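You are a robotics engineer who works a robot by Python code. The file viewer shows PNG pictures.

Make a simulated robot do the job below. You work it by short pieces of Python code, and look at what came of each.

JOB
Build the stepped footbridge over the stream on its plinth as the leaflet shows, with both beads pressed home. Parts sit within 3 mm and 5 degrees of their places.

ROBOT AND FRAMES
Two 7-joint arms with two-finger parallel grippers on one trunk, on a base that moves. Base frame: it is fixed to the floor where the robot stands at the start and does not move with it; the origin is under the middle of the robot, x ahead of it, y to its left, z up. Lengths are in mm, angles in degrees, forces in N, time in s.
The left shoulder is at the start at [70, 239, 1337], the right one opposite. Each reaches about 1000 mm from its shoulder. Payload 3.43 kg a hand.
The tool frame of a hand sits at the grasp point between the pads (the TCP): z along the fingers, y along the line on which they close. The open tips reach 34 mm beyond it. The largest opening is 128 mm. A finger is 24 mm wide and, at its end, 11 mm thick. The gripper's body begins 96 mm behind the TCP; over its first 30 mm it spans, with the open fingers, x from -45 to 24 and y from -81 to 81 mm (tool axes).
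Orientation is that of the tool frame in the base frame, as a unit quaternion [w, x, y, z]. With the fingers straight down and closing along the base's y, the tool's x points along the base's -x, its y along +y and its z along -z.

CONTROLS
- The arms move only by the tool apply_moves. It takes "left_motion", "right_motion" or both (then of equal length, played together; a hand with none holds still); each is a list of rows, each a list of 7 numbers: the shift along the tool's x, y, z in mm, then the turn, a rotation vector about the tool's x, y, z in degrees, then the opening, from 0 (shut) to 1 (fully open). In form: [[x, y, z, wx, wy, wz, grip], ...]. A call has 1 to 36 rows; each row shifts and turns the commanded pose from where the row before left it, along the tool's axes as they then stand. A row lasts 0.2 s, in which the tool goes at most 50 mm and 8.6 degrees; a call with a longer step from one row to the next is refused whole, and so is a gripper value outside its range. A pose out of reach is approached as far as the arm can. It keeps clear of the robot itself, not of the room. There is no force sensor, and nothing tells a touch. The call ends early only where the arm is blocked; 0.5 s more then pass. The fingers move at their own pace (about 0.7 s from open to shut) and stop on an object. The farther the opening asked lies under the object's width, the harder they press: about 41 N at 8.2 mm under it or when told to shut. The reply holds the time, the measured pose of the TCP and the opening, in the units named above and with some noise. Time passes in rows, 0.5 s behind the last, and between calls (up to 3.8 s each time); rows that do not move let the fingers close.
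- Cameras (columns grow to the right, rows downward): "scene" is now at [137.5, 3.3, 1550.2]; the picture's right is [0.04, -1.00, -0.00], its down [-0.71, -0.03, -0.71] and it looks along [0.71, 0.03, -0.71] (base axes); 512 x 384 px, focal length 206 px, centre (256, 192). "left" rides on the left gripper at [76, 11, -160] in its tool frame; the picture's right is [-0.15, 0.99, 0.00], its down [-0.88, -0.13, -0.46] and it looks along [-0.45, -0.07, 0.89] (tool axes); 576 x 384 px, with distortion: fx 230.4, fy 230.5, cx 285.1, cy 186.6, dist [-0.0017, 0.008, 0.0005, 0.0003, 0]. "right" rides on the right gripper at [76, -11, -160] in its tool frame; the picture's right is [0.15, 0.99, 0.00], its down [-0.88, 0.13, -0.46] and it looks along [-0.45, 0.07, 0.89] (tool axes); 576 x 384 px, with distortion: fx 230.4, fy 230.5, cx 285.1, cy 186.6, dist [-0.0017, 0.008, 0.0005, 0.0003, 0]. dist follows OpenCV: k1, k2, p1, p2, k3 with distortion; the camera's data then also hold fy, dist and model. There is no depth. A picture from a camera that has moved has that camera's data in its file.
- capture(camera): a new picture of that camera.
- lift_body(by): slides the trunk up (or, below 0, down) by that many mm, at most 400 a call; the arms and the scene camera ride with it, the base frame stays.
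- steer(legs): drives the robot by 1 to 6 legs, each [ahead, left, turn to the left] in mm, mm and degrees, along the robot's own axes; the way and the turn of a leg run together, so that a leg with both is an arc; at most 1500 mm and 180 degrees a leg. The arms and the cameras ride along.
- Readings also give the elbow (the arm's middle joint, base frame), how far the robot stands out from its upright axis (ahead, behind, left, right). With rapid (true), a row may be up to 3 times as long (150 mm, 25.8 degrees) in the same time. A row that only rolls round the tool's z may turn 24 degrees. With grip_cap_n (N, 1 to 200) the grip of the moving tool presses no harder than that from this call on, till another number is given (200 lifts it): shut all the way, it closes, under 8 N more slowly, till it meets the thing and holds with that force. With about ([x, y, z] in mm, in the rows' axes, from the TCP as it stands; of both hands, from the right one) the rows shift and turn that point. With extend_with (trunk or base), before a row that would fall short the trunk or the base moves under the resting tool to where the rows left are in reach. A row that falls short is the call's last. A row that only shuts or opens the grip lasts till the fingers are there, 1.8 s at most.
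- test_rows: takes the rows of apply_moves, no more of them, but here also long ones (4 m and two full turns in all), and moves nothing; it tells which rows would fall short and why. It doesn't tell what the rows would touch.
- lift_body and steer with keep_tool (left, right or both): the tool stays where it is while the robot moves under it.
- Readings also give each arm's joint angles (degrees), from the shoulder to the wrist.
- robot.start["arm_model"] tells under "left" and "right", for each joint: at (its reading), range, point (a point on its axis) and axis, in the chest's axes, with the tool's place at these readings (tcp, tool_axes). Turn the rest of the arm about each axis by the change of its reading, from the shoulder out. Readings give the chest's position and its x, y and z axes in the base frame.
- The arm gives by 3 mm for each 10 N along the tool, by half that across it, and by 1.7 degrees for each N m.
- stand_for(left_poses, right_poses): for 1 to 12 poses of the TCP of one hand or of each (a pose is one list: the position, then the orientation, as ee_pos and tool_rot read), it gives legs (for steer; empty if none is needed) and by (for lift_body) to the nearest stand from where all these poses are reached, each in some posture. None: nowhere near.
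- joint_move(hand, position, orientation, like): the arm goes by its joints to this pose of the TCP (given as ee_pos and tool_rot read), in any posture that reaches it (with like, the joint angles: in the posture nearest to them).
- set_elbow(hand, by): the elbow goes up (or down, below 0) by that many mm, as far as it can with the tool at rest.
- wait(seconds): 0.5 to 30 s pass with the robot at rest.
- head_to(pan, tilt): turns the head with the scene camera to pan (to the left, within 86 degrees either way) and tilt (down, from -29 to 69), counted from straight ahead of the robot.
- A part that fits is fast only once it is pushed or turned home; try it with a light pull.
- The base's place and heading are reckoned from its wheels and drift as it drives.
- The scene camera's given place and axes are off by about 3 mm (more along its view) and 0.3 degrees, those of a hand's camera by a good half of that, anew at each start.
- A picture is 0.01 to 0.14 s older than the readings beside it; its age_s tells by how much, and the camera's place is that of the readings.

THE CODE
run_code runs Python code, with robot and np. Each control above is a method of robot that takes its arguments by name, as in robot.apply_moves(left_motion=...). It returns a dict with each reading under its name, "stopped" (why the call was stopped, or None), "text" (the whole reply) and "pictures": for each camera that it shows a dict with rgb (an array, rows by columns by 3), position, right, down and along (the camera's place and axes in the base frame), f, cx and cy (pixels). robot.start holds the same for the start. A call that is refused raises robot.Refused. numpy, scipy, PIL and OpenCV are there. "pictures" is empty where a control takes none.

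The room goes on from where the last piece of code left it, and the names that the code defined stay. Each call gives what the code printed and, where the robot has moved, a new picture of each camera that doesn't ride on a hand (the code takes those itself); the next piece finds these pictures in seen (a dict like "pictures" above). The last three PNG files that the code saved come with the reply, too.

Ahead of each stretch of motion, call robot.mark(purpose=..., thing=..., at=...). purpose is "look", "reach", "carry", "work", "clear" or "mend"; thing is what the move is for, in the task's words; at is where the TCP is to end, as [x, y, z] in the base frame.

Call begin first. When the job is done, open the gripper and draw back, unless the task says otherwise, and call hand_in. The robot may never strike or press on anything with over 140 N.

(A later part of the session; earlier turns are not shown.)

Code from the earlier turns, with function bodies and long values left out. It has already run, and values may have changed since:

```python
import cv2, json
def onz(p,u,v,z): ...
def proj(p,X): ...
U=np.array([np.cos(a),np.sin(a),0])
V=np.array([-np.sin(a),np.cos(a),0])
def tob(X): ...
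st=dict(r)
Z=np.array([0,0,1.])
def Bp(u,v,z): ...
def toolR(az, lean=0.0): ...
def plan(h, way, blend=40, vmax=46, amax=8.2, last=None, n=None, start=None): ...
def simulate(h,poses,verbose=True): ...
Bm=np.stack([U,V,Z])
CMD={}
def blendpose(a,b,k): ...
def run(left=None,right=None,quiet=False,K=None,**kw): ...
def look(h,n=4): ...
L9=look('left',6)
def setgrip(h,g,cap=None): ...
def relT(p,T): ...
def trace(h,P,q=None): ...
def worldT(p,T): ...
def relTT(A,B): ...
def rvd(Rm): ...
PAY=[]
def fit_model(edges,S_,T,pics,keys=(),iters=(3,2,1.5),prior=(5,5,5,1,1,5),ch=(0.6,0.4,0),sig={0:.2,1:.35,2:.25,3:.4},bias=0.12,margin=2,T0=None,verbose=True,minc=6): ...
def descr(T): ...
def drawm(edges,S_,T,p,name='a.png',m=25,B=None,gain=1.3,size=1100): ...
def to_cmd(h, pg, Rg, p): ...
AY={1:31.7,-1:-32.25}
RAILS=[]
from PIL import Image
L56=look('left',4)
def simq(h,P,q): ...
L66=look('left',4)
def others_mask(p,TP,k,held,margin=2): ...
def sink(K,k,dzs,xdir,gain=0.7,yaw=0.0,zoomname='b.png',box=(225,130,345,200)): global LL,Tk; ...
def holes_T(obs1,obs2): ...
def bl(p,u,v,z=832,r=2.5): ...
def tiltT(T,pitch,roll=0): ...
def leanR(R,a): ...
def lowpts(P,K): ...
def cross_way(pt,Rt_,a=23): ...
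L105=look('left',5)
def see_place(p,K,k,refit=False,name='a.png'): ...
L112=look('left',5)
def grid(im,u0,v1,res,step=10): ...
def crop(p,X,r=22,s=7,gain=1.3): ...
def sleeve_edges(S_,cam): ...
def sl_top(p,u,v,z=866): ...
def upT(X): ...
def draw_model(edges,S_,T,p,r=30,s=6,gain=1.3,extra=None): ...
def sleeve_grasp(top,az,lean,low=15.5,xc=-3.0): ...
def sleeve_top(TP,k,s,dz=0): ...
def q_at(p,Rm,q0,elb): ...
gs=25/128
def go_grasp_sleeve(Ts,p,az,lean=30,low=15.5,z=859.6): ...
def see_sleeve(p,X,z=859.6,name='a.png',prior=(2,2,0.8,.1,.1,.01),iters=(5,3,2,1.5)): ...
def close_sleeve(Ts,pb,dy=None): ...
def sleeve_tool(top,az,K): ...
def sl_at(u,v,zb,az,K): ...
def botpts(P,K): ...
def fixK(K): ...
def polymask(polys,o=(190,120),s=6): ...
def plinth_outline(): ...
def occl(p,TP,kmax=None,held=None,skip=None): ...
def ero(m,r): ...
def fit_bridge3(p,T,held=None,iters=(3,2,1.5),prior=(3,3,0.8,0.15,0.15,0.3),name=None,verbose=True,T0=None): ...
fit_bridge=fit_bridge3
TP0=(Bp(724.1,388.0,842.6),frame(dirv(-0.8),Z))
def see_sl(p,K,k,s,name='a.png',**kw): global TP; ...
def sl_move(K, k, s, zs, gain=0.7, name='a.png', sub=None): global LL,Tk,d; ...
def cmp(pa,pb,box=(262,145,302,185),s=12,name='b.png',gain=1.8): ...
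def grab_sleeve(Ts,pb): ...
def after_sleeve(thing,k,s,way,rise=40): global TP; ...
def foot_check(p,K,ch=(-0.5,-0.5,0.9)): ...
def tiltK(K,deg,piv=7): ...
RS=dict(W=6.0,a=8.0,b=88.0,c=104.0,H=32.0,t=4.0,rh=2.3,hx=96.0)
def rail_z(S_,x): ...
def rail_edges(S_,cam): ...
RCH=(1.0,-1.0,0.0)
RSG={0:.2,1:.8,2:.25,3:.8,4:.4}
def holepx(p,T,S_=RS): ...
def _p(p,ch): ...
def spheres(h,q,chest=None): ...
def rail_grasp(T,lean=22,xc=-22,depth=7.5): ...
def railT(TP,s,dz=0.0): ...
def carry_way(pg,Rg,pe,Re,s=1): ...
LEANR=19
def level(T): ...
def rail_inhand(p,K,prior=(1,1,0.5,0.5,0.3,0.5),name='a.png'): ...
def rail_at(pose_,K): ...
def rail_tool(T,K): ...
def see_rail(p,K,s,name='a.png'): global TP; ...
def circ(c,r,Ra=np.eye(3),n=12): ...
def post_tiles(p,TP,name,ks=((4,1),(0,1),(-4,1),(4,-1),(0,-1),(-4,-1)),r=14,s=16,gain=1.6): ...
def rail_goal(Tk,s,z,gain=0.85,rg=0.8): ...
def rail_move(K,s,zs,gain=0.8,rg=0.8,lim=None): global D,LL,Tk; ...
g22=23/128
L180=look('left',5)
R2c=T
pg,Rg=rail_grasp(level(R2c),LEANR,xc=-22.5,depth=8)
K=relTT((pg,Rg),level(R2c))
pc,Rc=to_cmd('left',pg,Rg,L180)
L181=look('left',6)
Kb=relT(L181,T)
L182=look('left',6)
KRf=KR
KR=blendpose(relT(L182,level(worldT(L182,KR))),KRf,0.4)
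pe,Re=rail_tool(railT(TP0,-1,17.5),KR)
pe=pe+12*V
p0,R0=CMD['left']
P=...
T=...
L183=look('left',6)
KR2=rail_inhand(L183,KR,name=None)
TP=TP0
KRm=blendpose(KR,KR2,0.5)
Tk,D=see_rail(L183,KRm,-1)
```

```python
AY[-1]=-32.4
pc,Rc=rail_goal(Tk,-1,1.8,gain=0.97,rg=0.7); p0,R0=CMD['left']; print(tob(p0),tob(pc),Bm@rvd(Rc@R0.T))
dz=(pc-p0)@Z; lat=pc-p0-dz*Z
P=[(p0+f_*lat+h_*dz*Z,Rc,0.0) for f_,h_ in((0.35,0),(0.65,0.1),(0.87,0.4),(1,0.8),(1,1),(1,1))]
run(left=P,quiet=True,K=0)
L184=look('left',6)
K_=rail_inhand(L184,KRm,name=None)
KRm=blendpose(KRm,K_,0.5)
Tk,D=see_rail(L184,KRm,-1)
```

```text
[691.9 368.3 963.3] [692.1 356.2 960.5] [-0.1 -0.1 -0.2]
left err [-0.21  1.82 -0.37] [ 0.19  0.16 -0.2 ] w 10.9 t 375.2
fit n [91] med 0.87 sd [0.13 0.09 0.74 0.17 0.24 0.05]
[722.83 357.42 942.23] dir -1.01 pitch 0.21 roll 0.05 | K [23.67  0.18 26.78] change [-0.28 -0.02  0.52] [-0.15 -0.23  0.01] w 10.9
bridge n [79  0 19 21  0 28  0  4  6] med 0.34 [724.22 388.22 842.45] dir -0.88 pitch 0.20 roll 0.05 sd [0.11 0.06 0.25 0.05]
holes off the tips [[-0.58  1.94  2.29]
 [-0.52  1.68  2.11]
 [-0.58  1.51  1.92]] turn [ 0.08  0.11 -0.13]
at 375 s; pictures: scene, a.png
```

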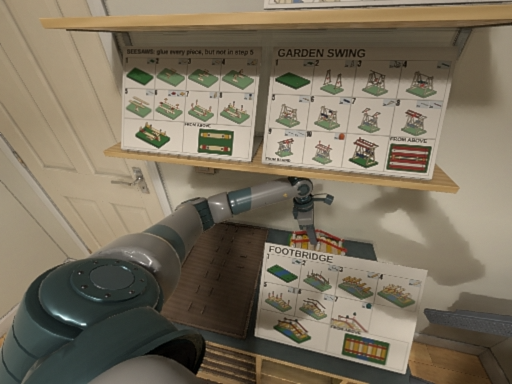

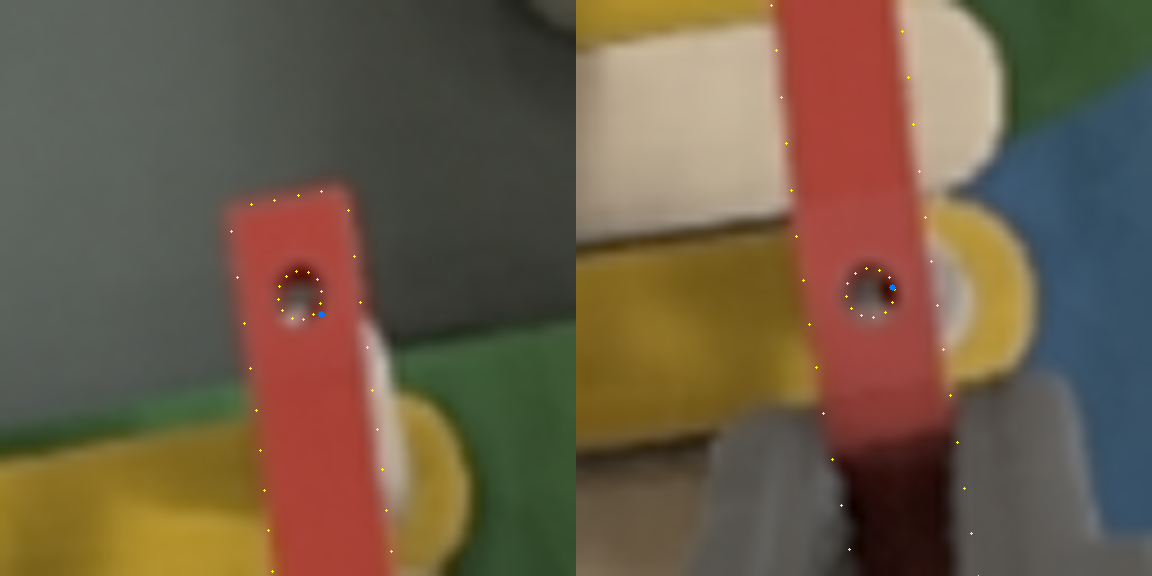

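```python
KRm=blendpose(KR,KRm,0.4); Tk,D=see_rail(L184,KRm,-1)
L185,K_=rail_move(KRm,-1,[1.8,1.0,0.8],gain=0.9,rg=0.5)
```

```text
bridge n [79  0 19 21  0 28  0  4  6] med 0.34 [724.22 388.22 842.45] dir -0.88 pitch 0.20 roll 0.05 sd [0.11 0.06 0.25 0.05]
holes off the tips [[-0.58  2.06  2.78]
 [-0.47  1.74  2.43]
 [-0.58  1.57  2.09]] turn [ 0.13  0.21 -0.15]
left err [ 0.55  0.55 -0.58] [ 0.24  0.26 -0.33] w 10.9 t 376.0
fit n [91] med 0.89 sd [0.15 0.09 0.64 0.18 0.21 0.05]
[724.03 354.48 940.48] dir -1.06 pitch 0.13 roll 0.10 | K [23.78  0.24 26.67] change [-0.18  0.1   0.44] [-0.07 -0.13  0.03] w 10.9
bridge n [73  0 19 20  0 29  0  4  5] med 0.37 [725.29 387.35 841.89] dir -0.93 pitch 0.21 roll 0.03 sd [0.11 0.07 0.26 0.05]
holes off the tips [[-0.44  0.    1.43]
 [-0.33 -0.33  1.08]
 [-0.45 -0.51  0.73]] turn [ 0.14  0.21 -0.15]
at 376 s; pictures: scene, a.png
```

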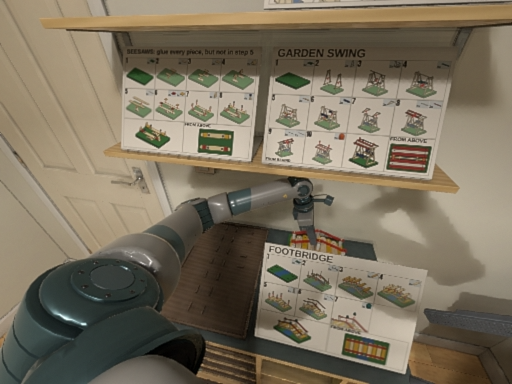

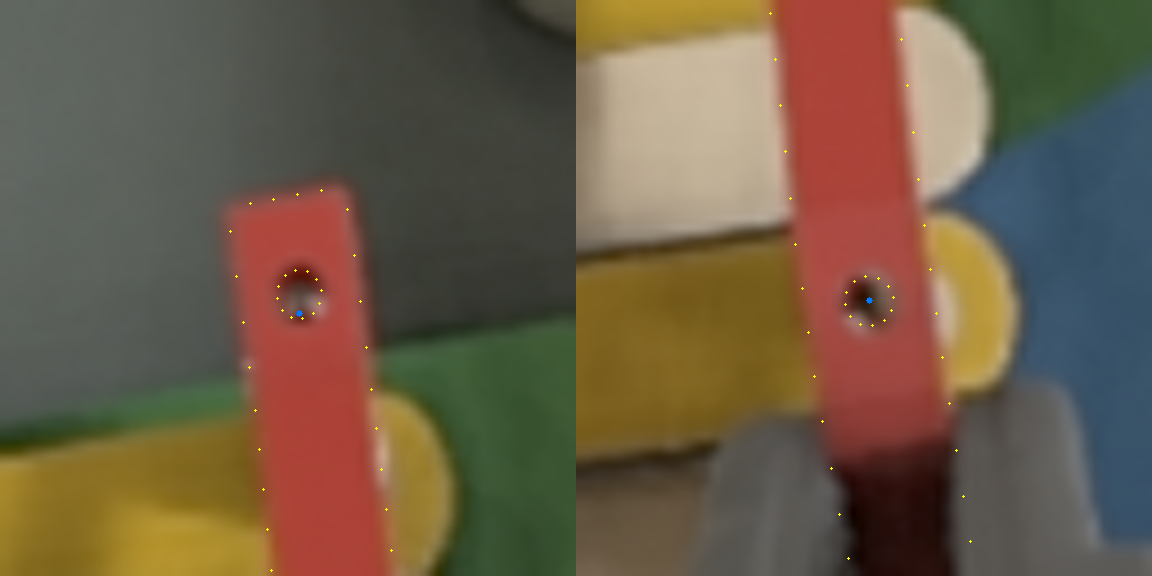

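```python
L186,K_=rail_move(KRm,-1,[0.2,-1.2,-2.8,-4.4],gain=0.8,rg=0.6)
```

```text
left err [0.74 1.25 0.16] [-0.3   0.36 -0.32] w 10.9 t 377.1
fit n [91] med 0.91 sd [0.16 0.08 0.57 0.18 0.19 0.05]
[724.49 355.27 935.81] dir -0.95 pitch 0.15 roll -0.52 | K [23.85  0.25 26.57] change [-0.12  0.11  0.34] [-0.06 -0.11  0.03] w 10.9
bridge n [75  0 17 20  0 29  0  4  5] med 0.44 [724.81 388.09 842.25] dir -0.85 pitch 0.17 roll -0.01 sd [0.11 0.07 0.26 0.05]
holes off the tips [[ 0.38 -0.38 -3.85]
 [ 0.46 -0.35 -4.08]
 [ 0.38 -0.82 -4.31]] turn [-0.45  0.14 -0.13]
at 377 s; pictures: scene, a.png
```

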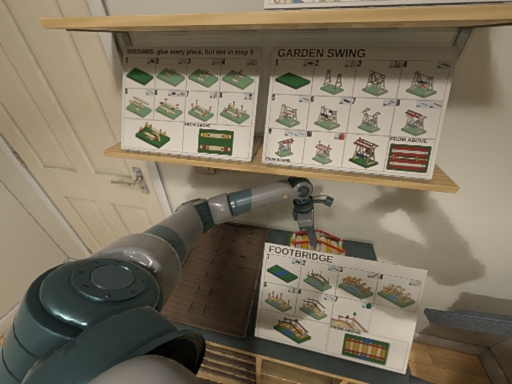

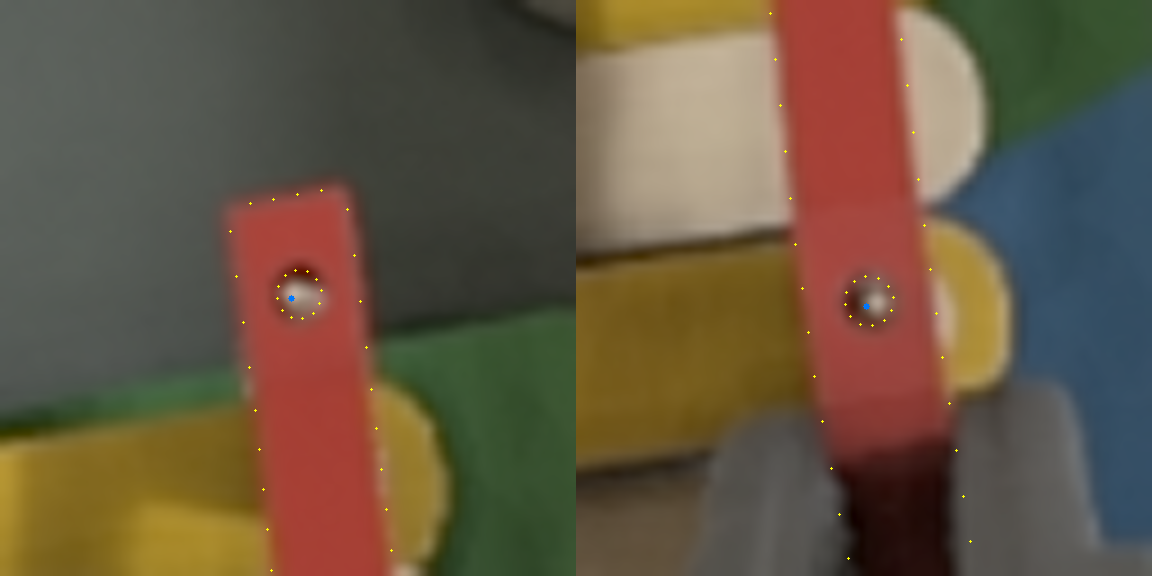

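```python
L187,K_=rail_move(KRm,-1,[-6,-8,-10,-11.4,-12.0],gain=0.5,rg=0.5)
```

```text
left err [ 0.52  0.76 -0.96] [0.03 0.1  0.1 ] w 10.9 t 378.4
fit n [88] med 1.05 sd [0.24 0.09 0.58 0.2  0.22 0.05]
[724.06 355.29 926.9 ] dir -0.45 pitch 0.49 roll 0.02 | K [23.76  0.24 26.54] change [-0.21  0.11  0.31] [-0.08 -0.13  0.05] w 10.9
bridge n [68  0 19 21  0 28  0  4  5] med 0.36 [724.27 387.52 841.6 ] dir -0.83 pitch 0.14 roll -0.00 sd [0.11 0.07 0.27 0.05]
holes off the tips [[  0.71  -0.21 -12.7 ]
 [  0.58   0.28 -12.33]
 [  0.7    0.89 -11.96]] turn [ 0.1  -0.22  0.33]
at 378 s; pictures: scene, a.png
```

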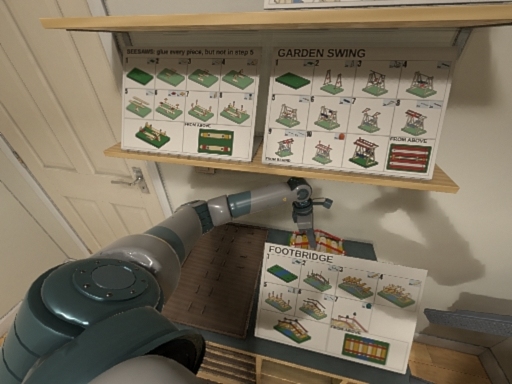

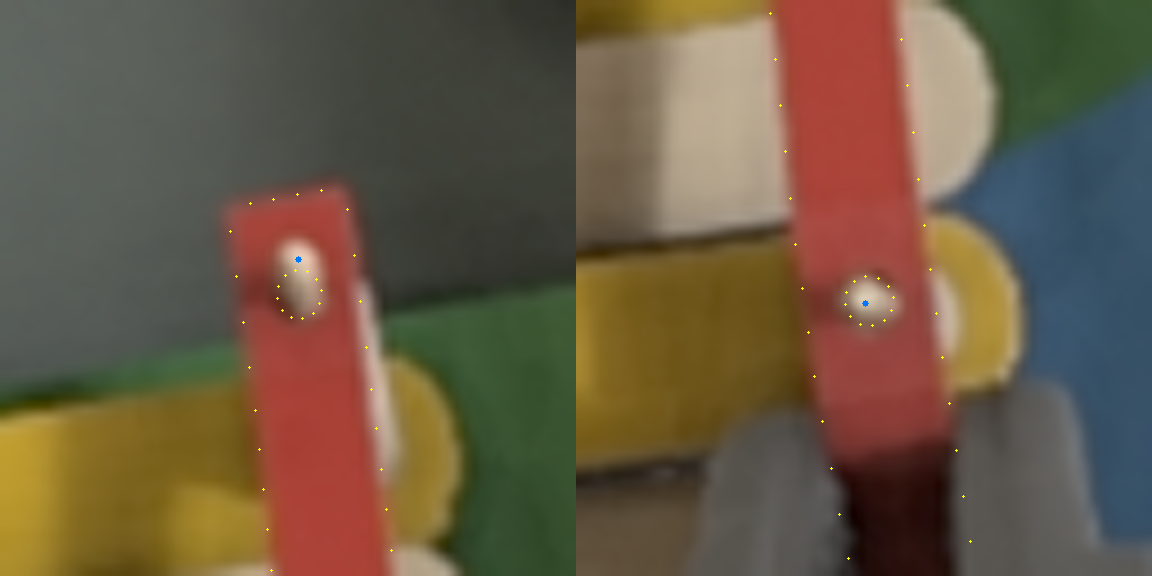

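```python
pics={k:v for k,v in globals().items() if isinstance(v,dict) and 'rgbf' in v and 'position' in v and k[0] in 'LRS' and k[1:].isdigit()}
out=[]
for nm,(u,v) in(('B1',(35,239)),('B2',(142,351))):
    X=Bp(u,v,833); c=[]
    for k,p in pics.items():
        try: a=proj(p,X[None])[0]
        except Exception: continue
        d=X-p['position']
        if d@p['along']>0 and 15<a[0]<p['rgb'].shape[1]-15 and 15<a[1]<260 and k[0]!='S':
            px=p['rgbf'][int(a[1])-3:int(a[1])+4,int(a[0])-3:int(a[0])+4].reshape(-1,3).mean(0)
            if px[1]>px[0]*1.3 and px[2]>px[0]*1.3: c.append((round(np.linalg.norm(d)),k,round(np.degrees(np.arccos(-d[2]/np.linalg.norm(d))))))
    c.sort(); print(nm,c)
    sel=c[:3]+sorted(c[3:],key=lambda t:-t[2]+t[0]/20)[:3]
    out.append(np.hstack([crop(pics[k],X,16,8,1.7)[0] for _,k,_ in sel])); print(sel)
Image.fromarray(np.vstack(out)).save('a.png')
```

```text
B1 [(219, 'R5', 31), (219, 'R6', 32), (220, 'R4', 32), (224, 'R7', 31), (243, 'R3', 28), (263, 'R8', 26), (282, 'L66', 32), (440, 'R10', 35), (440, 'R11', 35), (440, 'R9', 35), (460, 'L9', 26), (479, 'L1', 39), (497, 'L15', 48)]
[(219, 'R5', 31), (219, 'R6', 32), (220, 'R4', 32), (497, 'L15', 48), (224, 'R7', 31), (282, 'L66', 32)]
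B2 [(211, 'L57', 20), (211, 'L58', 20), (215, 'L67', 23), (215, 'L68', 23), (219, 'L83', 18), (249, 'L56', 17), (254, 'L66', 20), (270, 'L74', 32), (298, 'R5', 51), (299, 'R4', 51), (300, 'R6', 52), (304, 'R7', 51), (310, 'R3', 46), (333, 'R8', 45), (344, 'L115', 57), (352, 'L113', 55), (373, 'R2', 39), (374, 'L112', 50), (427, 'L34', 48), (447, 'L47', 55), (475, 'R10', 40), (475, 'R11', 40), (475, 'R9', 40), (476, 'L15', 46), (488, 'L12', 42), (489, 'L10', 42), (489, 'L11', 42), (539, 'L9', 40)]
[(211, 'L57', 20), (211, 'L58', 20), (215, 'L67', 23), (344, 'L115', 57), (352, 'L113', 55), (300, 'R6', 52)]
at 378 s; pictures: a.png
```

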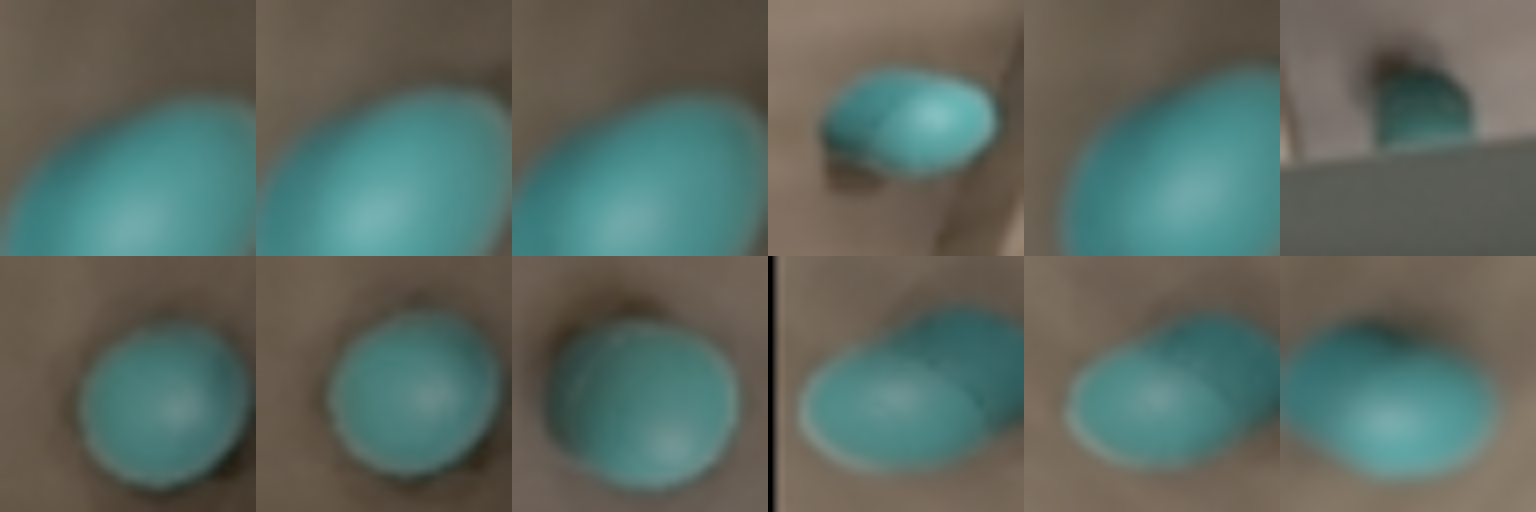

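```python
BS=dict(R=8.0,h=12.0,d=5.0,L=0)
def bead_edges(S_,cam):
    # origin: middle of the underside. outline points by support direction round the line of sight
    R_,h,d=S_['R'],S_['h'],S_['d']; c=np.array([0,0,7.]); w=cam-c; w=w/np.linalg.norm(w)
    e1=np.cross([0,0,1.],w); e1=e1/np.linalg.norm(e1) if np.linalg.norm(e1)>1e-3 else np.array([1.,0,0]); e2=np.cross(w,e1); E=[]
    sk=8/np.linalg.norm(cam-c)
    for a in np.radians(np.arange(7.5,360,15)):
        n=np.cos(a)*e1+np.sin(a)*e2; t=np.cross(w,n); n3=n+sk*w; rho=np.hypot(n3[0],n3[1]); er=np.array([n3[0],n3[1],0])/rho
        if n3[2]>=0:
            k=np.hypot(R_*rho,d*n3[2]); X=er*R_*R_*rho/k+np.array([0,0,h+d*d*n3[2]/k]); kd=0
        else: X=er*R_; kd=1
        E.append((X,t,n,kd))
    for s in(-1,1):
        for f_ in(0.25,0.5,0.75): E.append((s*e1*R_+np.array([0,0,f_*h]),np.array([0,0,1.]),s*e1,2 if w[2]<0.95 else -1))
    return [np.array([e[i] for e in E]) for i in range(4)]
BCH=(-1.0,0.5,0.5); BSG={0:.25,1:.5,2:.3}
def teal_centre(p,X,r=30):
    a=proj(p,X[None])[0]; x0,y0=max(int(a[0])-r,0),max(int(a[1])-r,0); im=p['rgbf'][y0:y0+2*r,x0:x0+2*r]@np.array(BCH)
    m=(im>10); ys,xs=np.nonzero(m); return np.array([xs.mean()+x0,ys.mean()+y0]),m.sum()
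tiles=[]
for nm,(u,v),ks in(('B1',(35,239),('R5','R3','R8','L15','L9','R10')),('B2',(142,351),('L57','L67','L74','L115','L113','R6'))):
    row=[]
    for k in ks:
        p=pics[k]
        if 'h' not in p: p['h']='left' if k[0]=='L' else 'right'
        c,n=teal_centre(p,Bp(u,v,833)); X=onz(p,*c,834)-8.2*Z; S_=dict(BS)
        try:
            T=fit_model(bead_edges,S_,upT(X),[p],('R','h','d'),prior=(5,5,0.05,.01,.01,.01),ch=BCH,sig=BSG,iters=(5,4,3,2),minc=1.5,margin=0,verbose=False)
            print(nm,k,tob(T[0]).round(1),{a:round(float(b),1) for a,b in S_.items()})
            im=draw_model(bead_edges,S_,(T[0],T[1]),p,r=32,s=4,gain=1.7)
        except Exception as e: print(k,e); im=crop(p,X,32,4,1.7)[0]
        row.append(im)
    tiles.append(np.hstack(row))
Image.fromarray(np.vstack(tiles)).save('a.png')
```

```text
B1 R5 [ 40.3 241.9 825.8] {'R': 7.4, 'h': 9.8, 'd': 7.0, 'L': 0.0}
R3 'w'
B1 R8 [ 39.1 243.4 825.8] {'R': 7.4, 'h': 9.2, 'd': 7.7, 'L': 0.0}
B1 L15 [ 34.1 236.3 825.8] {'R': 7.2, 'h': 9.6, 'd': 7.1, 'L': 0.0}
B1 L9 [ 39.6 244.  825.8] {'R': 7.1, 'h': 8.4, 'd': 4.8, 'L': 0.0}
B1 R10 [ 38.1 240.6 825.8] {'R': 5.6, 'h': 6.6, 'd': 9.8, 'L': 0.0}
B2 L57 [140.9 347.9 825.8] {'R': 7.5, 'h': 10.1, 'd': 6.4, 'L': 0.0}
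B2 L67 [141.2 349.2 825.8] {'R': 7.6, 'h': 9.8, 'd': 7.3, 'L': 0.0}
B2 L74 [140.2 347.9 825.8] {'R': 7.4, 'h': 12.0, 'd': 5.0, 'L': 0.0}
B2 L115 [140.6 349.  825.8] {'R': 7.4, 'h': 9.8, 'd': 6.7, 'L': 0.0}
B2 L113 [140.8 349.4 825.8] {'R': 7.5, 'h': 9.6, 'd': 6.8, 'L': 0.0}
B2 R6 [144.3 348.5 825.8] {'R': 7.1, 'h': 10.3, 'd': 5.6, 'L': 0.0}
at 378 s; pictures: a.png
```

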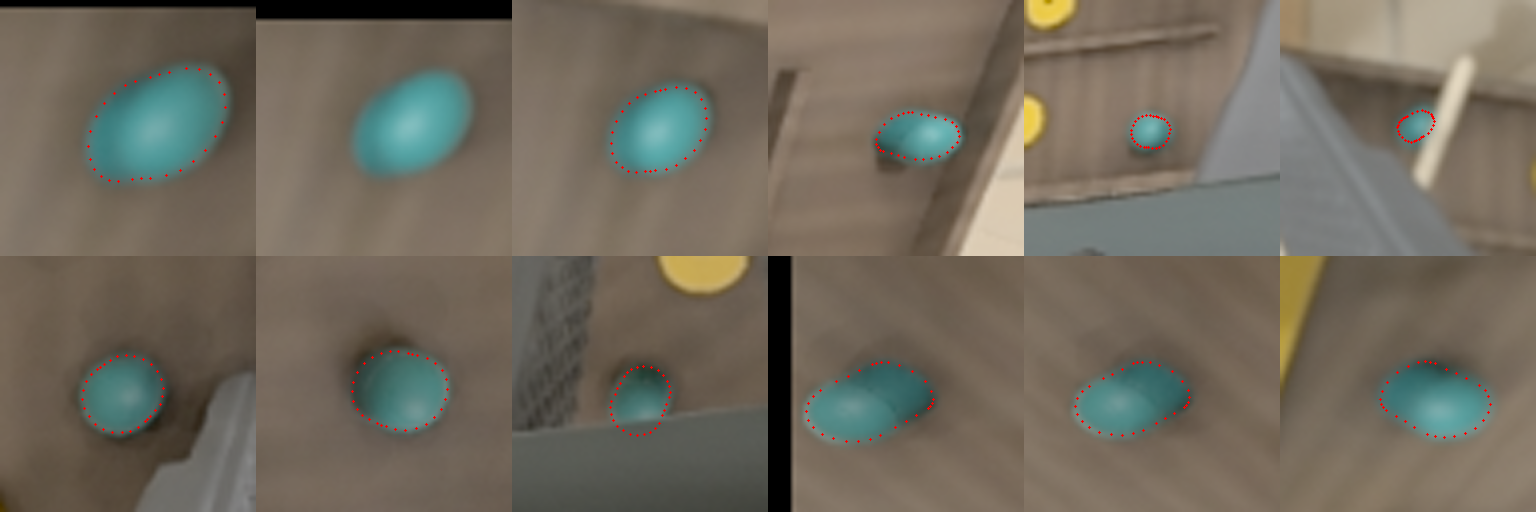

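```python
BS.update(R=7.5,h=10.0,d=7.0)
def azlean(R_):
    y=Bm@R_[:,1]; z=Bm@R_[:,2]; az=np.degrees(np.arctan2(y[0],-y[1])); return round(az,1),round(np.degrees(np.arcsin(z[0]*np.cos(np.radians(az))+z[1]*np.sin(np.radians(az)))),1)
for k in('L56','L57','L66','L67','L74','L83','L112','L115'): print(k,tob(pics[k]['tcp']).round(),azlean(pics[k]['Rt']))
def bead_grasp(B,az,lean=21,xc=-3.0,gap=1.5):
    # B: middle of the underside; the bead's axis meets the tips' edge xc from its middle; the lowest corner is gap over the floor
    R_=toolR(az,lean); l=np.radians(lean); e=B+(gap+(12+xc)*np.sin(l))*Z
    return e-xc*R_[:,0]-34*R_[:,2],R_
p0,R0=CMD['left']; PAY[:]=[]
B1p=Bp(38,241,825.8); B2p=Bp(140.8,348.8,825.8)
for nm,B,mid in(('B2',B2p,Bp(300,335,915)),('B1',B1p,Bp(250,280,915))):
    for az in(0,30,60,90,120):
        pg,Rg=bead_grasp(B,az)
        P=plan('left',[(p0+22*Z,R0,gs),(Bp(620,365,966),R0,gs),(Bp(480,345,945),toolR(az*0.15,21),gs),(mid,toolR(az*0.6,21),gs),(pg+35*Z,Rg,gs),(pg,Rg,gs)],blend=15)
        print(nm,az,end=' '); simq('left',P,np.array(st['left_joint angles']))
```

```text
L56 [134. 296. 901.] (np.float64(10.6), np.float64(8.1))
L57 [134. 297. 862.] (np.float64(10.6), np.float64(8.0))
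L66 [ 49. 334. 903.] (np.float64(87.0), np.float64(8.0))
L67 [ 51. 336. 862.] (np.float64(86.9), np.float64(7.8))
L74 [217. 394. 894.] (np.float64(53.0), np.float64(10.9))
L83 [116. 415. 864.] (np.float64(67.6), np.float64(22.2))
L112 [ 46. 106. 911.] (np.float64(-22.6), np.float64(0.2))
L115 [ 50. 106. 860.] (np.float64(-23.0), np.float64(-0.3))
B2 0 [   9.   87.  -50.   66.  -48.   53. -103.] [  62.   75. 1289.] {'shelf': (17, 'fore', 11), 'leaf': (95, 'body', 0), 'wall': (70, 'body', 2), 'glue': (171, 'finger', 0), 'bench': (73, 'body', 15)}
B2 30 [ 14.  93. -64.  79. -41.  32. -77.] [  52.   65. 1332.] {'shelf': (20, 'wrist', 1), 'leaf': (95, 'body', 0), 'wall': (70, 'body', 2), 'glue': (171, 'finger', 0), 'bench': (73, 'body', 15)}
B2 60 [ 11.  96. -65.  90. -67.  16. -21.] [  50.   60. 1354.] {'shelf': (20, 'wrist', 1), 'leaf': (94, 'body', 4), 'wall': (71, 'body', 2), 'glue': (170, 'finger', 0), 'bench': (73, 'body', 15)}
B2 90 [  10.   96.  -62.   98. -121.   23.   61.] [  51.   63. 1353.] {'shelf': (20, 'wrist', 1), 'leaf': (93, 'body', 4), 'wall': (72, 'body', 2), 'glue': (171, 'finger', 0), 'bench': (73, 'body', 16)}
B2 120 [   7.   93.  -53.  100. -128.   42.   95.] [  55.   69. 1331.] {'shelf': (20, 'wrist', 1), 'leaf': (91, 'body', 4), 'wall': (71, 'body', 2), 'glue': (171, 'finger', 0), 'bench': (73, 'body', 20)}
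B1 0 [  24.   96.  -90.   69.  -17.   47. -132.] [  41.   47. 1347.] {'shelf': (20, 'wrist', 1), 'leaf': (95, 'body', 0), 'wall': (70, 'body', 2), 'glue': (171, 'finger', 0), 'bench': (84, 'body', 17)}
B1 30 [  45.  101. -110.   80.  -14.   32. -108.] [  24.   11. 1364.] {'shelf': (20, 'wrist', 1), 'leaf': (95, 'body', 0), 'wall': (71, 'body', 2), 'glue': (171, 'finger', 0), 'bench': (73, 'body', 17)}
B1 60 [  59.  106. -119.   91.  -38.   16.  -61.] [   9.  -29. 1369.] {'shelf': (20, 'wrist', 1), 'leaf': (95, 'body', 0), 'wall': (71, 'body', 2), 'glue': (171, 'finger', 0), 'bench': (73, 'body', 17)}
B1 90 [  43.  105. -108.  100. -134.    9.   67.] [  19.   -7. 1389.] {'shelf': (20, 'wrist', 1), 'leaf': (93, 'body', 4), 'wall': (71, 'body', 2), 'glue': (171, 'finger', 0), 'bench': (73, 'body', 17)}
B1 120 [  26.  103.  -92.  105. -146.   24.  112.] [  33.   23. 1394.] {'shelf': (20, 'wrist', 1), 'leaf': (91, 'body', 4), 'wall': (71, 'body', 2), 'glue': (171, 'finger', 0), 'bench': (73, 'body', 20)}
at 378 s; pictures: none, as the robot has not moved
```

```python
for px in((2,192),(40,235),(85,280)): print(tob(onz(L105,*px,0)))
Image.fromarray(np.vstack([np.hstack([L66['rgb'],L112['rgb']]),np.hstack([L9['rgb'],L56['rgb']])])).save('a.png')
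```

```text
[-1206.1  -430.1     0. ]
[-1147.6  -714.8     0. ]
[-1031.  -1087.7     0. ]
at 378 s; pictures: a.png
```

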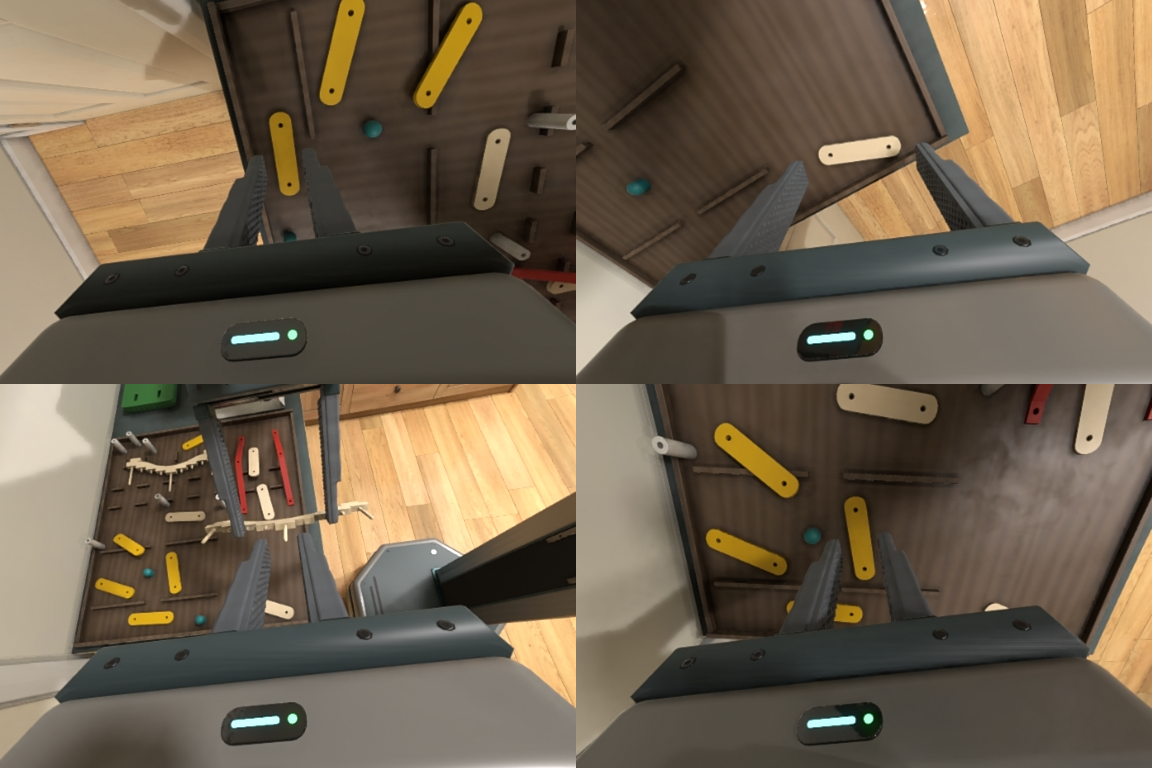

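```python
gb=27/128
p0,R0=CMD['left']
P0=[(p0+0.5*Z,R0,gb)]*2+[(p0+10*Z,R0,gb),(p0+24*Z-3*U,R0,gb)]
robot.mark(purpose='clear',thing='red rail',at=list(map(float,P0[-1][0])))
run(left=P0,quiet=True,K=0); RAILS.append(-1); PAY[:]=[]
L188=look('left',6)
TP=fit_bridge(L188,TP0)
post_tiles(L188,TP,'a.png')
Image.fromarray(cv2.resize(L188['rgb'][:270,130:430],None,fx=4,fy=4,interpolation=cv2.INTER_CUBIC)).save('b.png')
```

```text
left err [-0.09  0.97 -1.33] [0.01 0.14 0.05] w 27.0 t 380.0
bridge n [69  0 18 19  3 26  1  4  5  1] med 0.39 [723.45 387.57 842.69] dir -0.82 pitch 0.12 roll -0.00 sd [0.11 0.08 0.29 0.06]
at 380 s; pictures: scene, a.png, b.png
```

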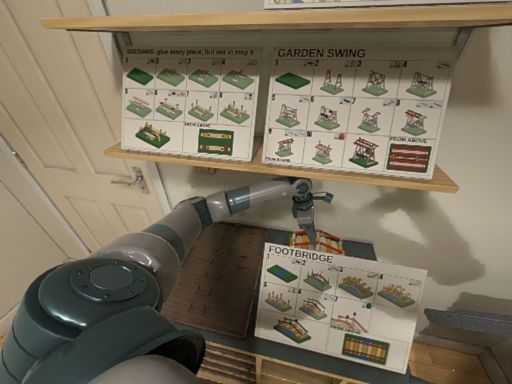

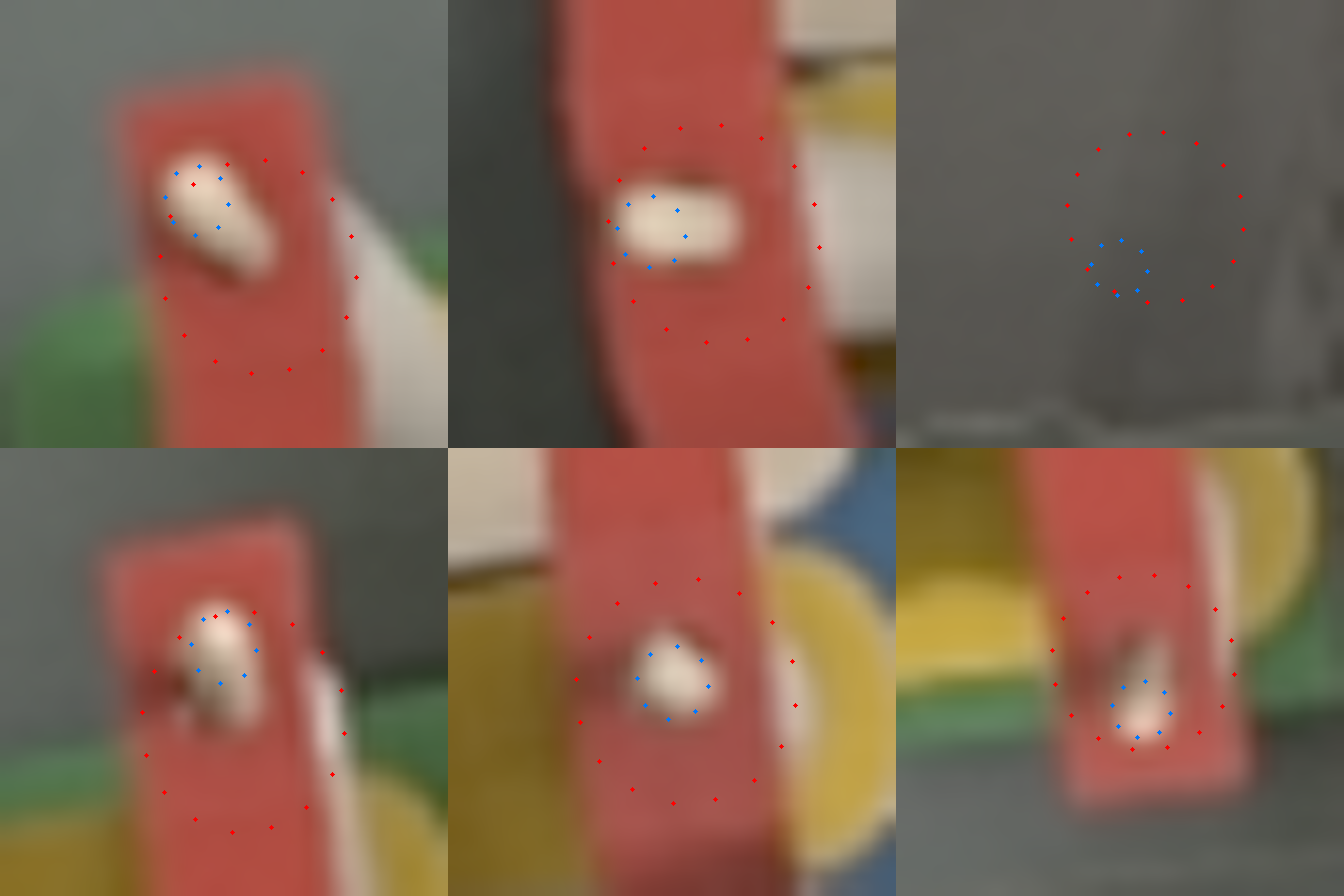

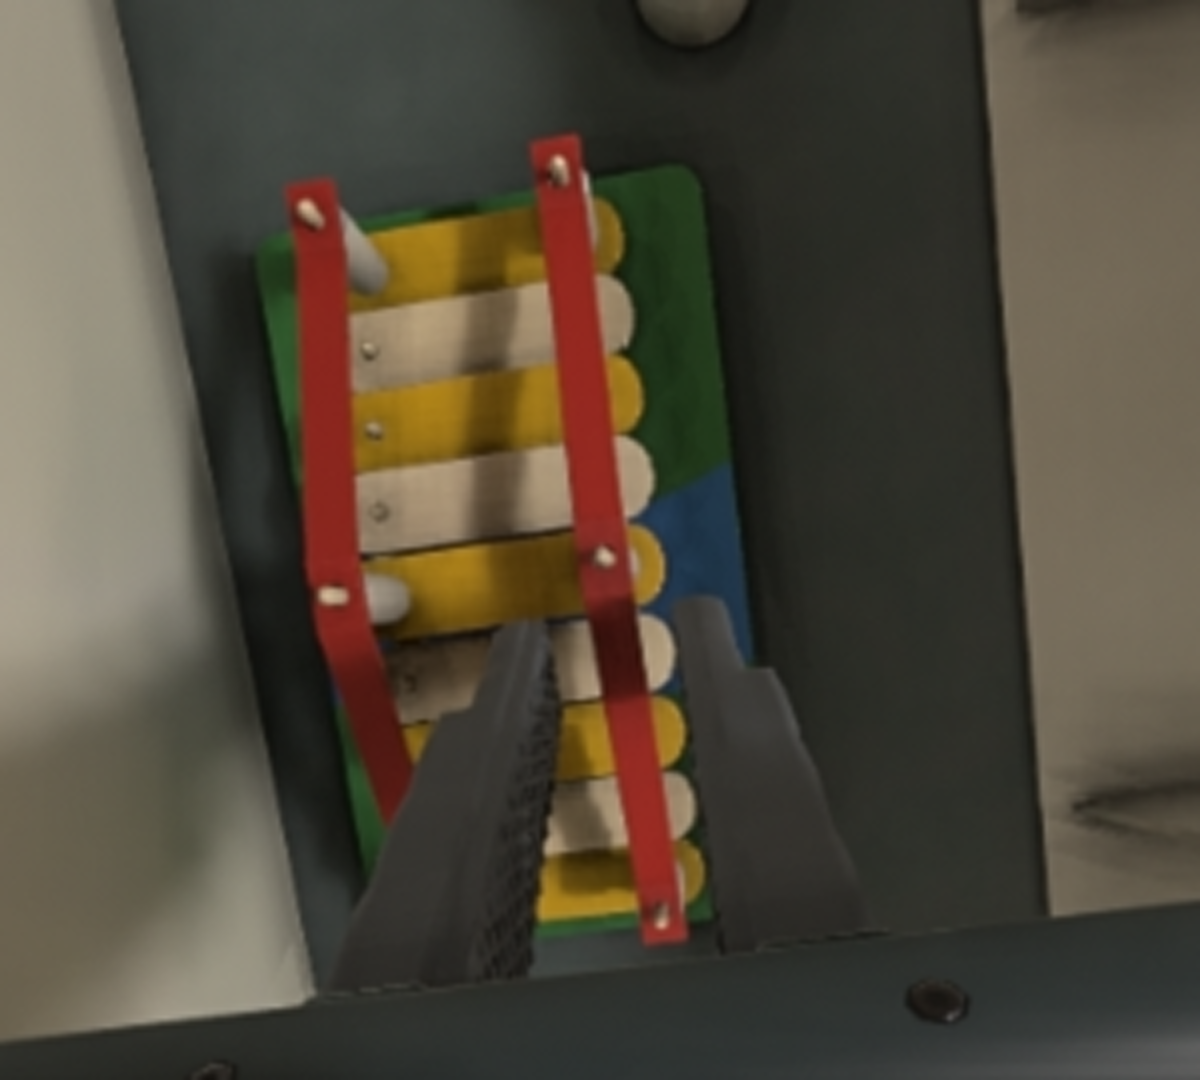

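```python
LEANB=21
pg,Rg=bead_grasp(B2p,0,LEANB); print(tob(pg))
P=plan('left',[(Bp(610,356,964),None,gb),(Bp(470,340,940),Rg,gb),(Bp(280,338,905),Rg,gb),(pg+32*Z,Rg,gb)],blend=50,last=10)
q,w=simulate('left',P)
assert min(v[0] for v in w.values())>=12
robot.mark(purpose='reach',thing='teal bead',at=list(map(float,pg)))
run(left=P+[P[-1]])
L189=look('left',6)
def see_bead(p,X,z=825.8,keys=(),name='a.png',prior=(3,3,0.5,.01,.01,.01),iters=(5,3,2,1.5),S_=None):
    S_=BS if S_ is None else S_
    T=fit_model(bead_edges,S_,upT(X),[p],keys,prior=prior,ch=BCH,sig=BSG,iters=iters,minc=1.5,margin=0)
    with np.printoptions(precision=2): print(tob(T[0]),'in tool',relT(p,T)[0],{a:round(float(b),2) for a,b in S_.items()} if keys else '')
    if name: Image.fromarray(draw_model(bead_edges,S_,T,p,r=40,s=10,gain=1.6)).save(name)
    return T
Tb=see_bead(L189,B2p)
Image.fromarray(cv2.resize(L189['rgb'],None,fx=2,fy=2,interpolation=cv2.INTER_CUBIC)).save('b.png')
```

```text
[131.4 348.8 863.3]
left 15 rows; end q [   7.   90.  -48.   70.  -46.   54. -102.] elbow [  57.   73. 1315.] {'shelf': (21, 'wrist', 0), 'leaf': (90, 'body', 3), 'wall': (78, 'body', 0), 'glue': (189, 'finger', 0), 'bench': (102, 'body', 14)}
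left err [0.84 0.69 0.46] [0.06 0.   0.04] w 27.0 t 383.5
left tcp [131.9 349.2 895.6] tips [144.1 349.2 863.9] w 27.0 q [   4.   90.  -44.   70.  -47.   53. -102.] elbow [  61.   75. 1315.] {'shelf': (22, 'fore'), 'leaf': (379, 'upper'), 'wall': (83, 'body'), 'glue': (703, 'upper'), 'bench': (105, 'body')}
fit n [24] med 0.45 sd [0.09 0.12 0.6  0.01 0.01 0.01]
[140.74 348.38 826.09] in tool [-17.06   1.19  68.12]
at 383 s; pictures: scene, a.png, b.png
```

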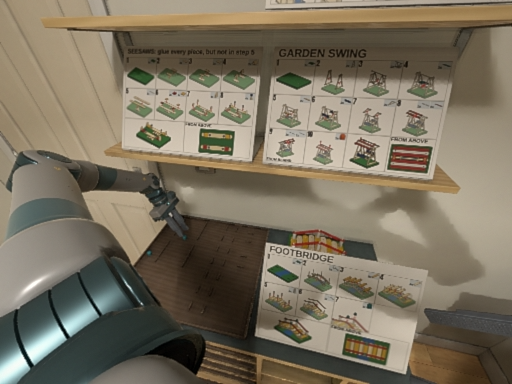

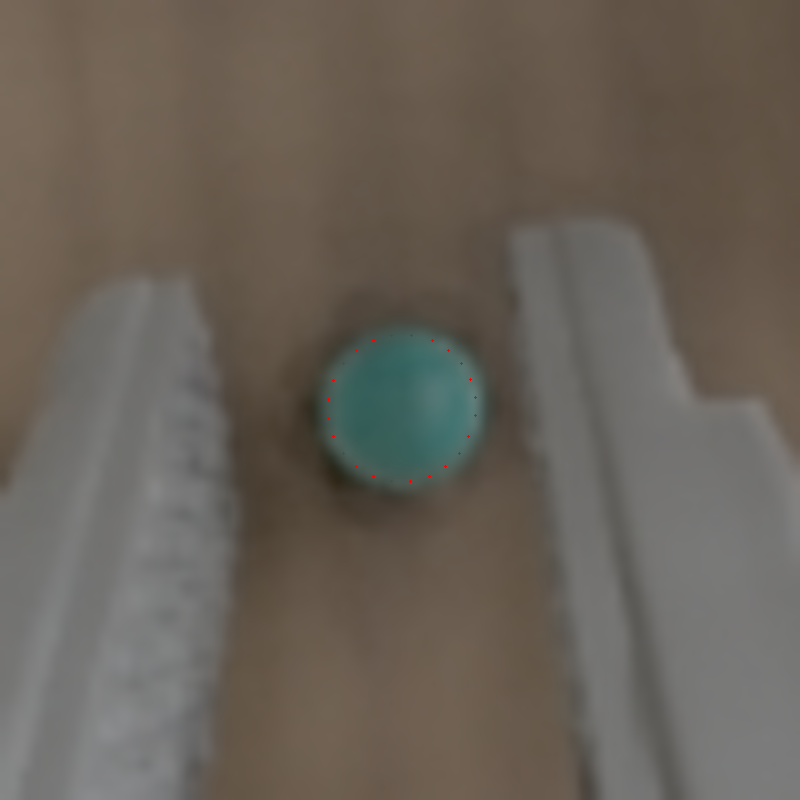

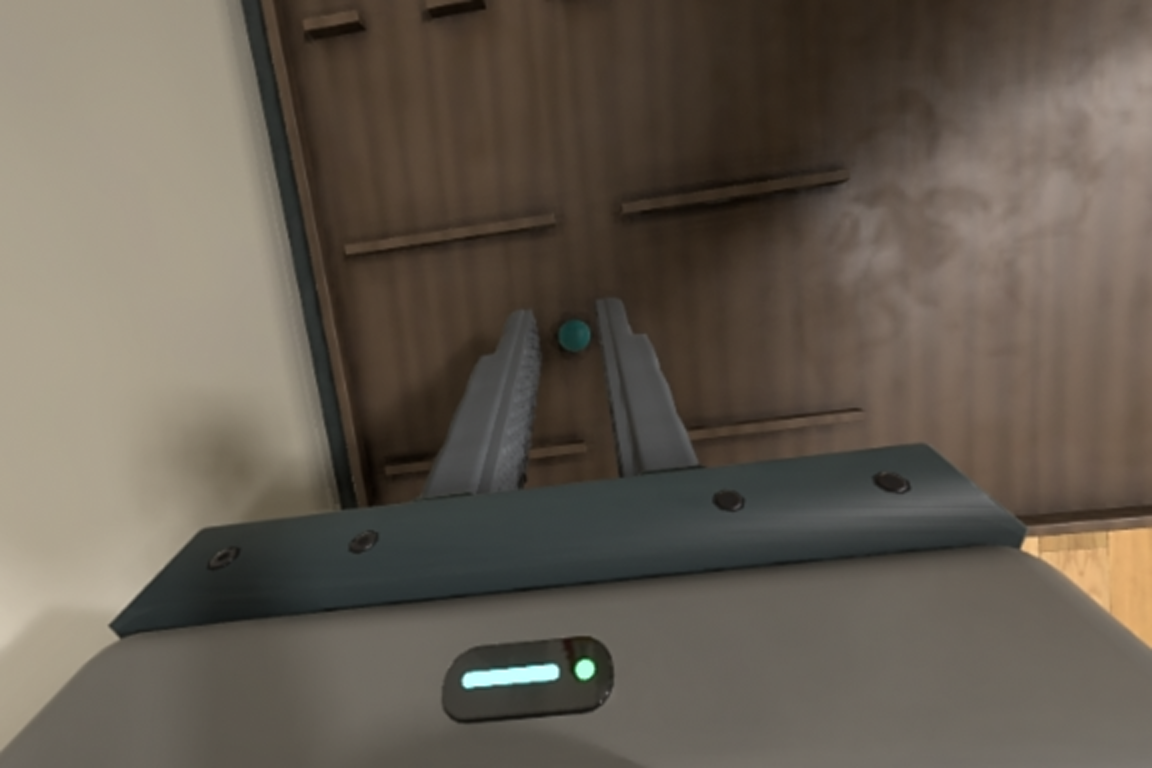

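```python
def go_bead(Tb,p,az=0,gap=1.3,xc=-3.0):
    B=onz(p,*proj(p,(Tb[0]+10*Z)[None])[0],835.8)-10*Z
    pg,Rg=bead_grasp(B,az,LEANB,xc,gap); pc,Rc=to_cmd('left',pg,Rg,p); print('goal',tob(pg))
    P=plan('left',[(pc+18*Z,Rc,gb),(pc,Rc,gb)],last=4,blend=5)
    run(left=P+[P[-1]],quiet=True,K=0)
    p=look('left',6); Rt=p['Rt']; print('lowest corner',tob(p['tcp']+34*Rt[:,2]-12*Rt[:,0]),'tcp',tob(p['tcp']))
    return p
L190=go_bead(Tb,L189)
S_=dict(BS); Tb2=see_bead(L190,Tb[0],keys=('R',),S_=S_,prior=(3,3,0.3,.01,.01,.01))
```

```text
goal [131.3 348.4 863.1]
left err [-1.34  2.07  0.36] [-0.08  0.09  0.07] w 27.0 t 384.8
lowest corner [130.6 350.1 827.3] tcp [129.7 350.2 863.3]
fit n [24] med 0.51 sd [0.09 0.11 0.3  0.01 0.01 0.01 0.08]
[140.47 348.95 826.09] in tool [-3.2   1.19 38.63] {'R': 7.36, 'h': 10.0, 'd': 7.0, 'L': 0.0}
at 385 s; pictures: scene, a.png
```

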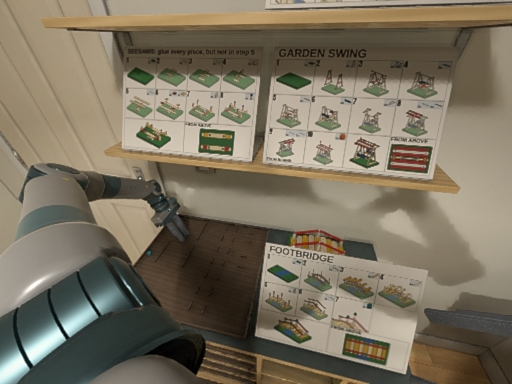

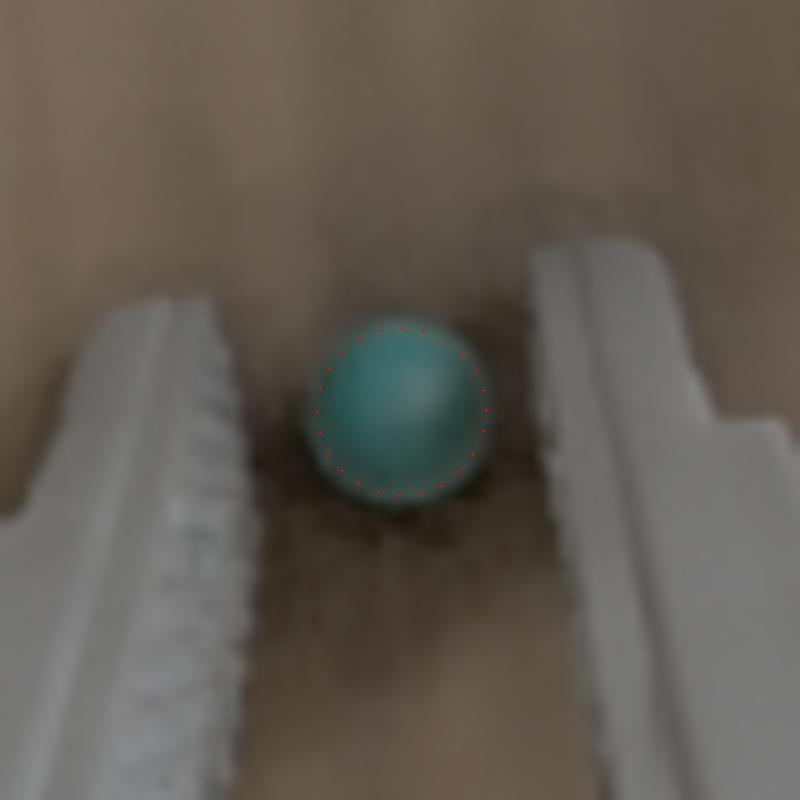

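```python
BCH=(-0.35,0.85,0.5)
S_=dict(BS); Tb2=see_bead(L190,Tb2[0],keys=('R',),S_=S_,prior=(3,3,0.3,.01,.01,.01),name=None)
Kb=relT(L190,Tb2)
p0,R0=CMD['left']; pc=p0+2.3*U-0.6*Z+0.8*(Kb[0][1]-0.15)*R0[:,1]
run(left=[(pc,R0,gb*0.85),(pc,R0,gb*0.85)],quiet=True,K=0)
L191=look('left',6); BS['R']=float(S_['R'])
Tb3=see_bead(L191,Tb2[0],prior=(3,3,0.2,.01,.01,.01),name='a.png')
Rt=L191['Rt']; print('lowest corner',tob(L191['tcp']+34*Rt[:,2]-12*Rt[:,0]))
Kb=relT(L191,Tb3)
if abs(Kb[0][1]-0.15)<1.0 and -9<Kb[0][0]<-2:
    setgrip('left',0.0,22)
    L192=look('left',6)
    Tb4=see_bead(L192,worldT(L192,Kb)[0],prior=(3,3,0.1,.01,.01,.01),name='b.png',iters=(3,2,1.5))
```

```text
fit n [23] med 0.29 sd [0.09 0.11 0.3  0.01 0.01 0.01 0.07]
[140.33 349.06 826.09] in tool [-3.33  1.08 38.58] {'R': 7.85, 'h': 10.0, 'd': 7.0, 'L': 0.0}
left err [-1.39  1.48  0.64] [-0.22  0.16 -0.  ] w 22.7 t 385.7
fit n [24] med 0.57 sd [0.1  0.14 0.2  0.01 0.01 0.01]
[140.26 348.29 826.08] in tool [-5.34  0.41 37.48] 
lowest corner [132.8 348.7 827. ]
left err [-0.99 -0.03  1.16] [-0.23  0.16  0.01] w 15.3 t 387.0
fit n [14] med 0.22 sd [0.1  0.19 0.1  0.01 0.01 0.01]
[140.68 346.61 826.6 ] in tool [-5.33  0.57 37.48]
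at 387 s; pictures: scene, a.png, b.png
```

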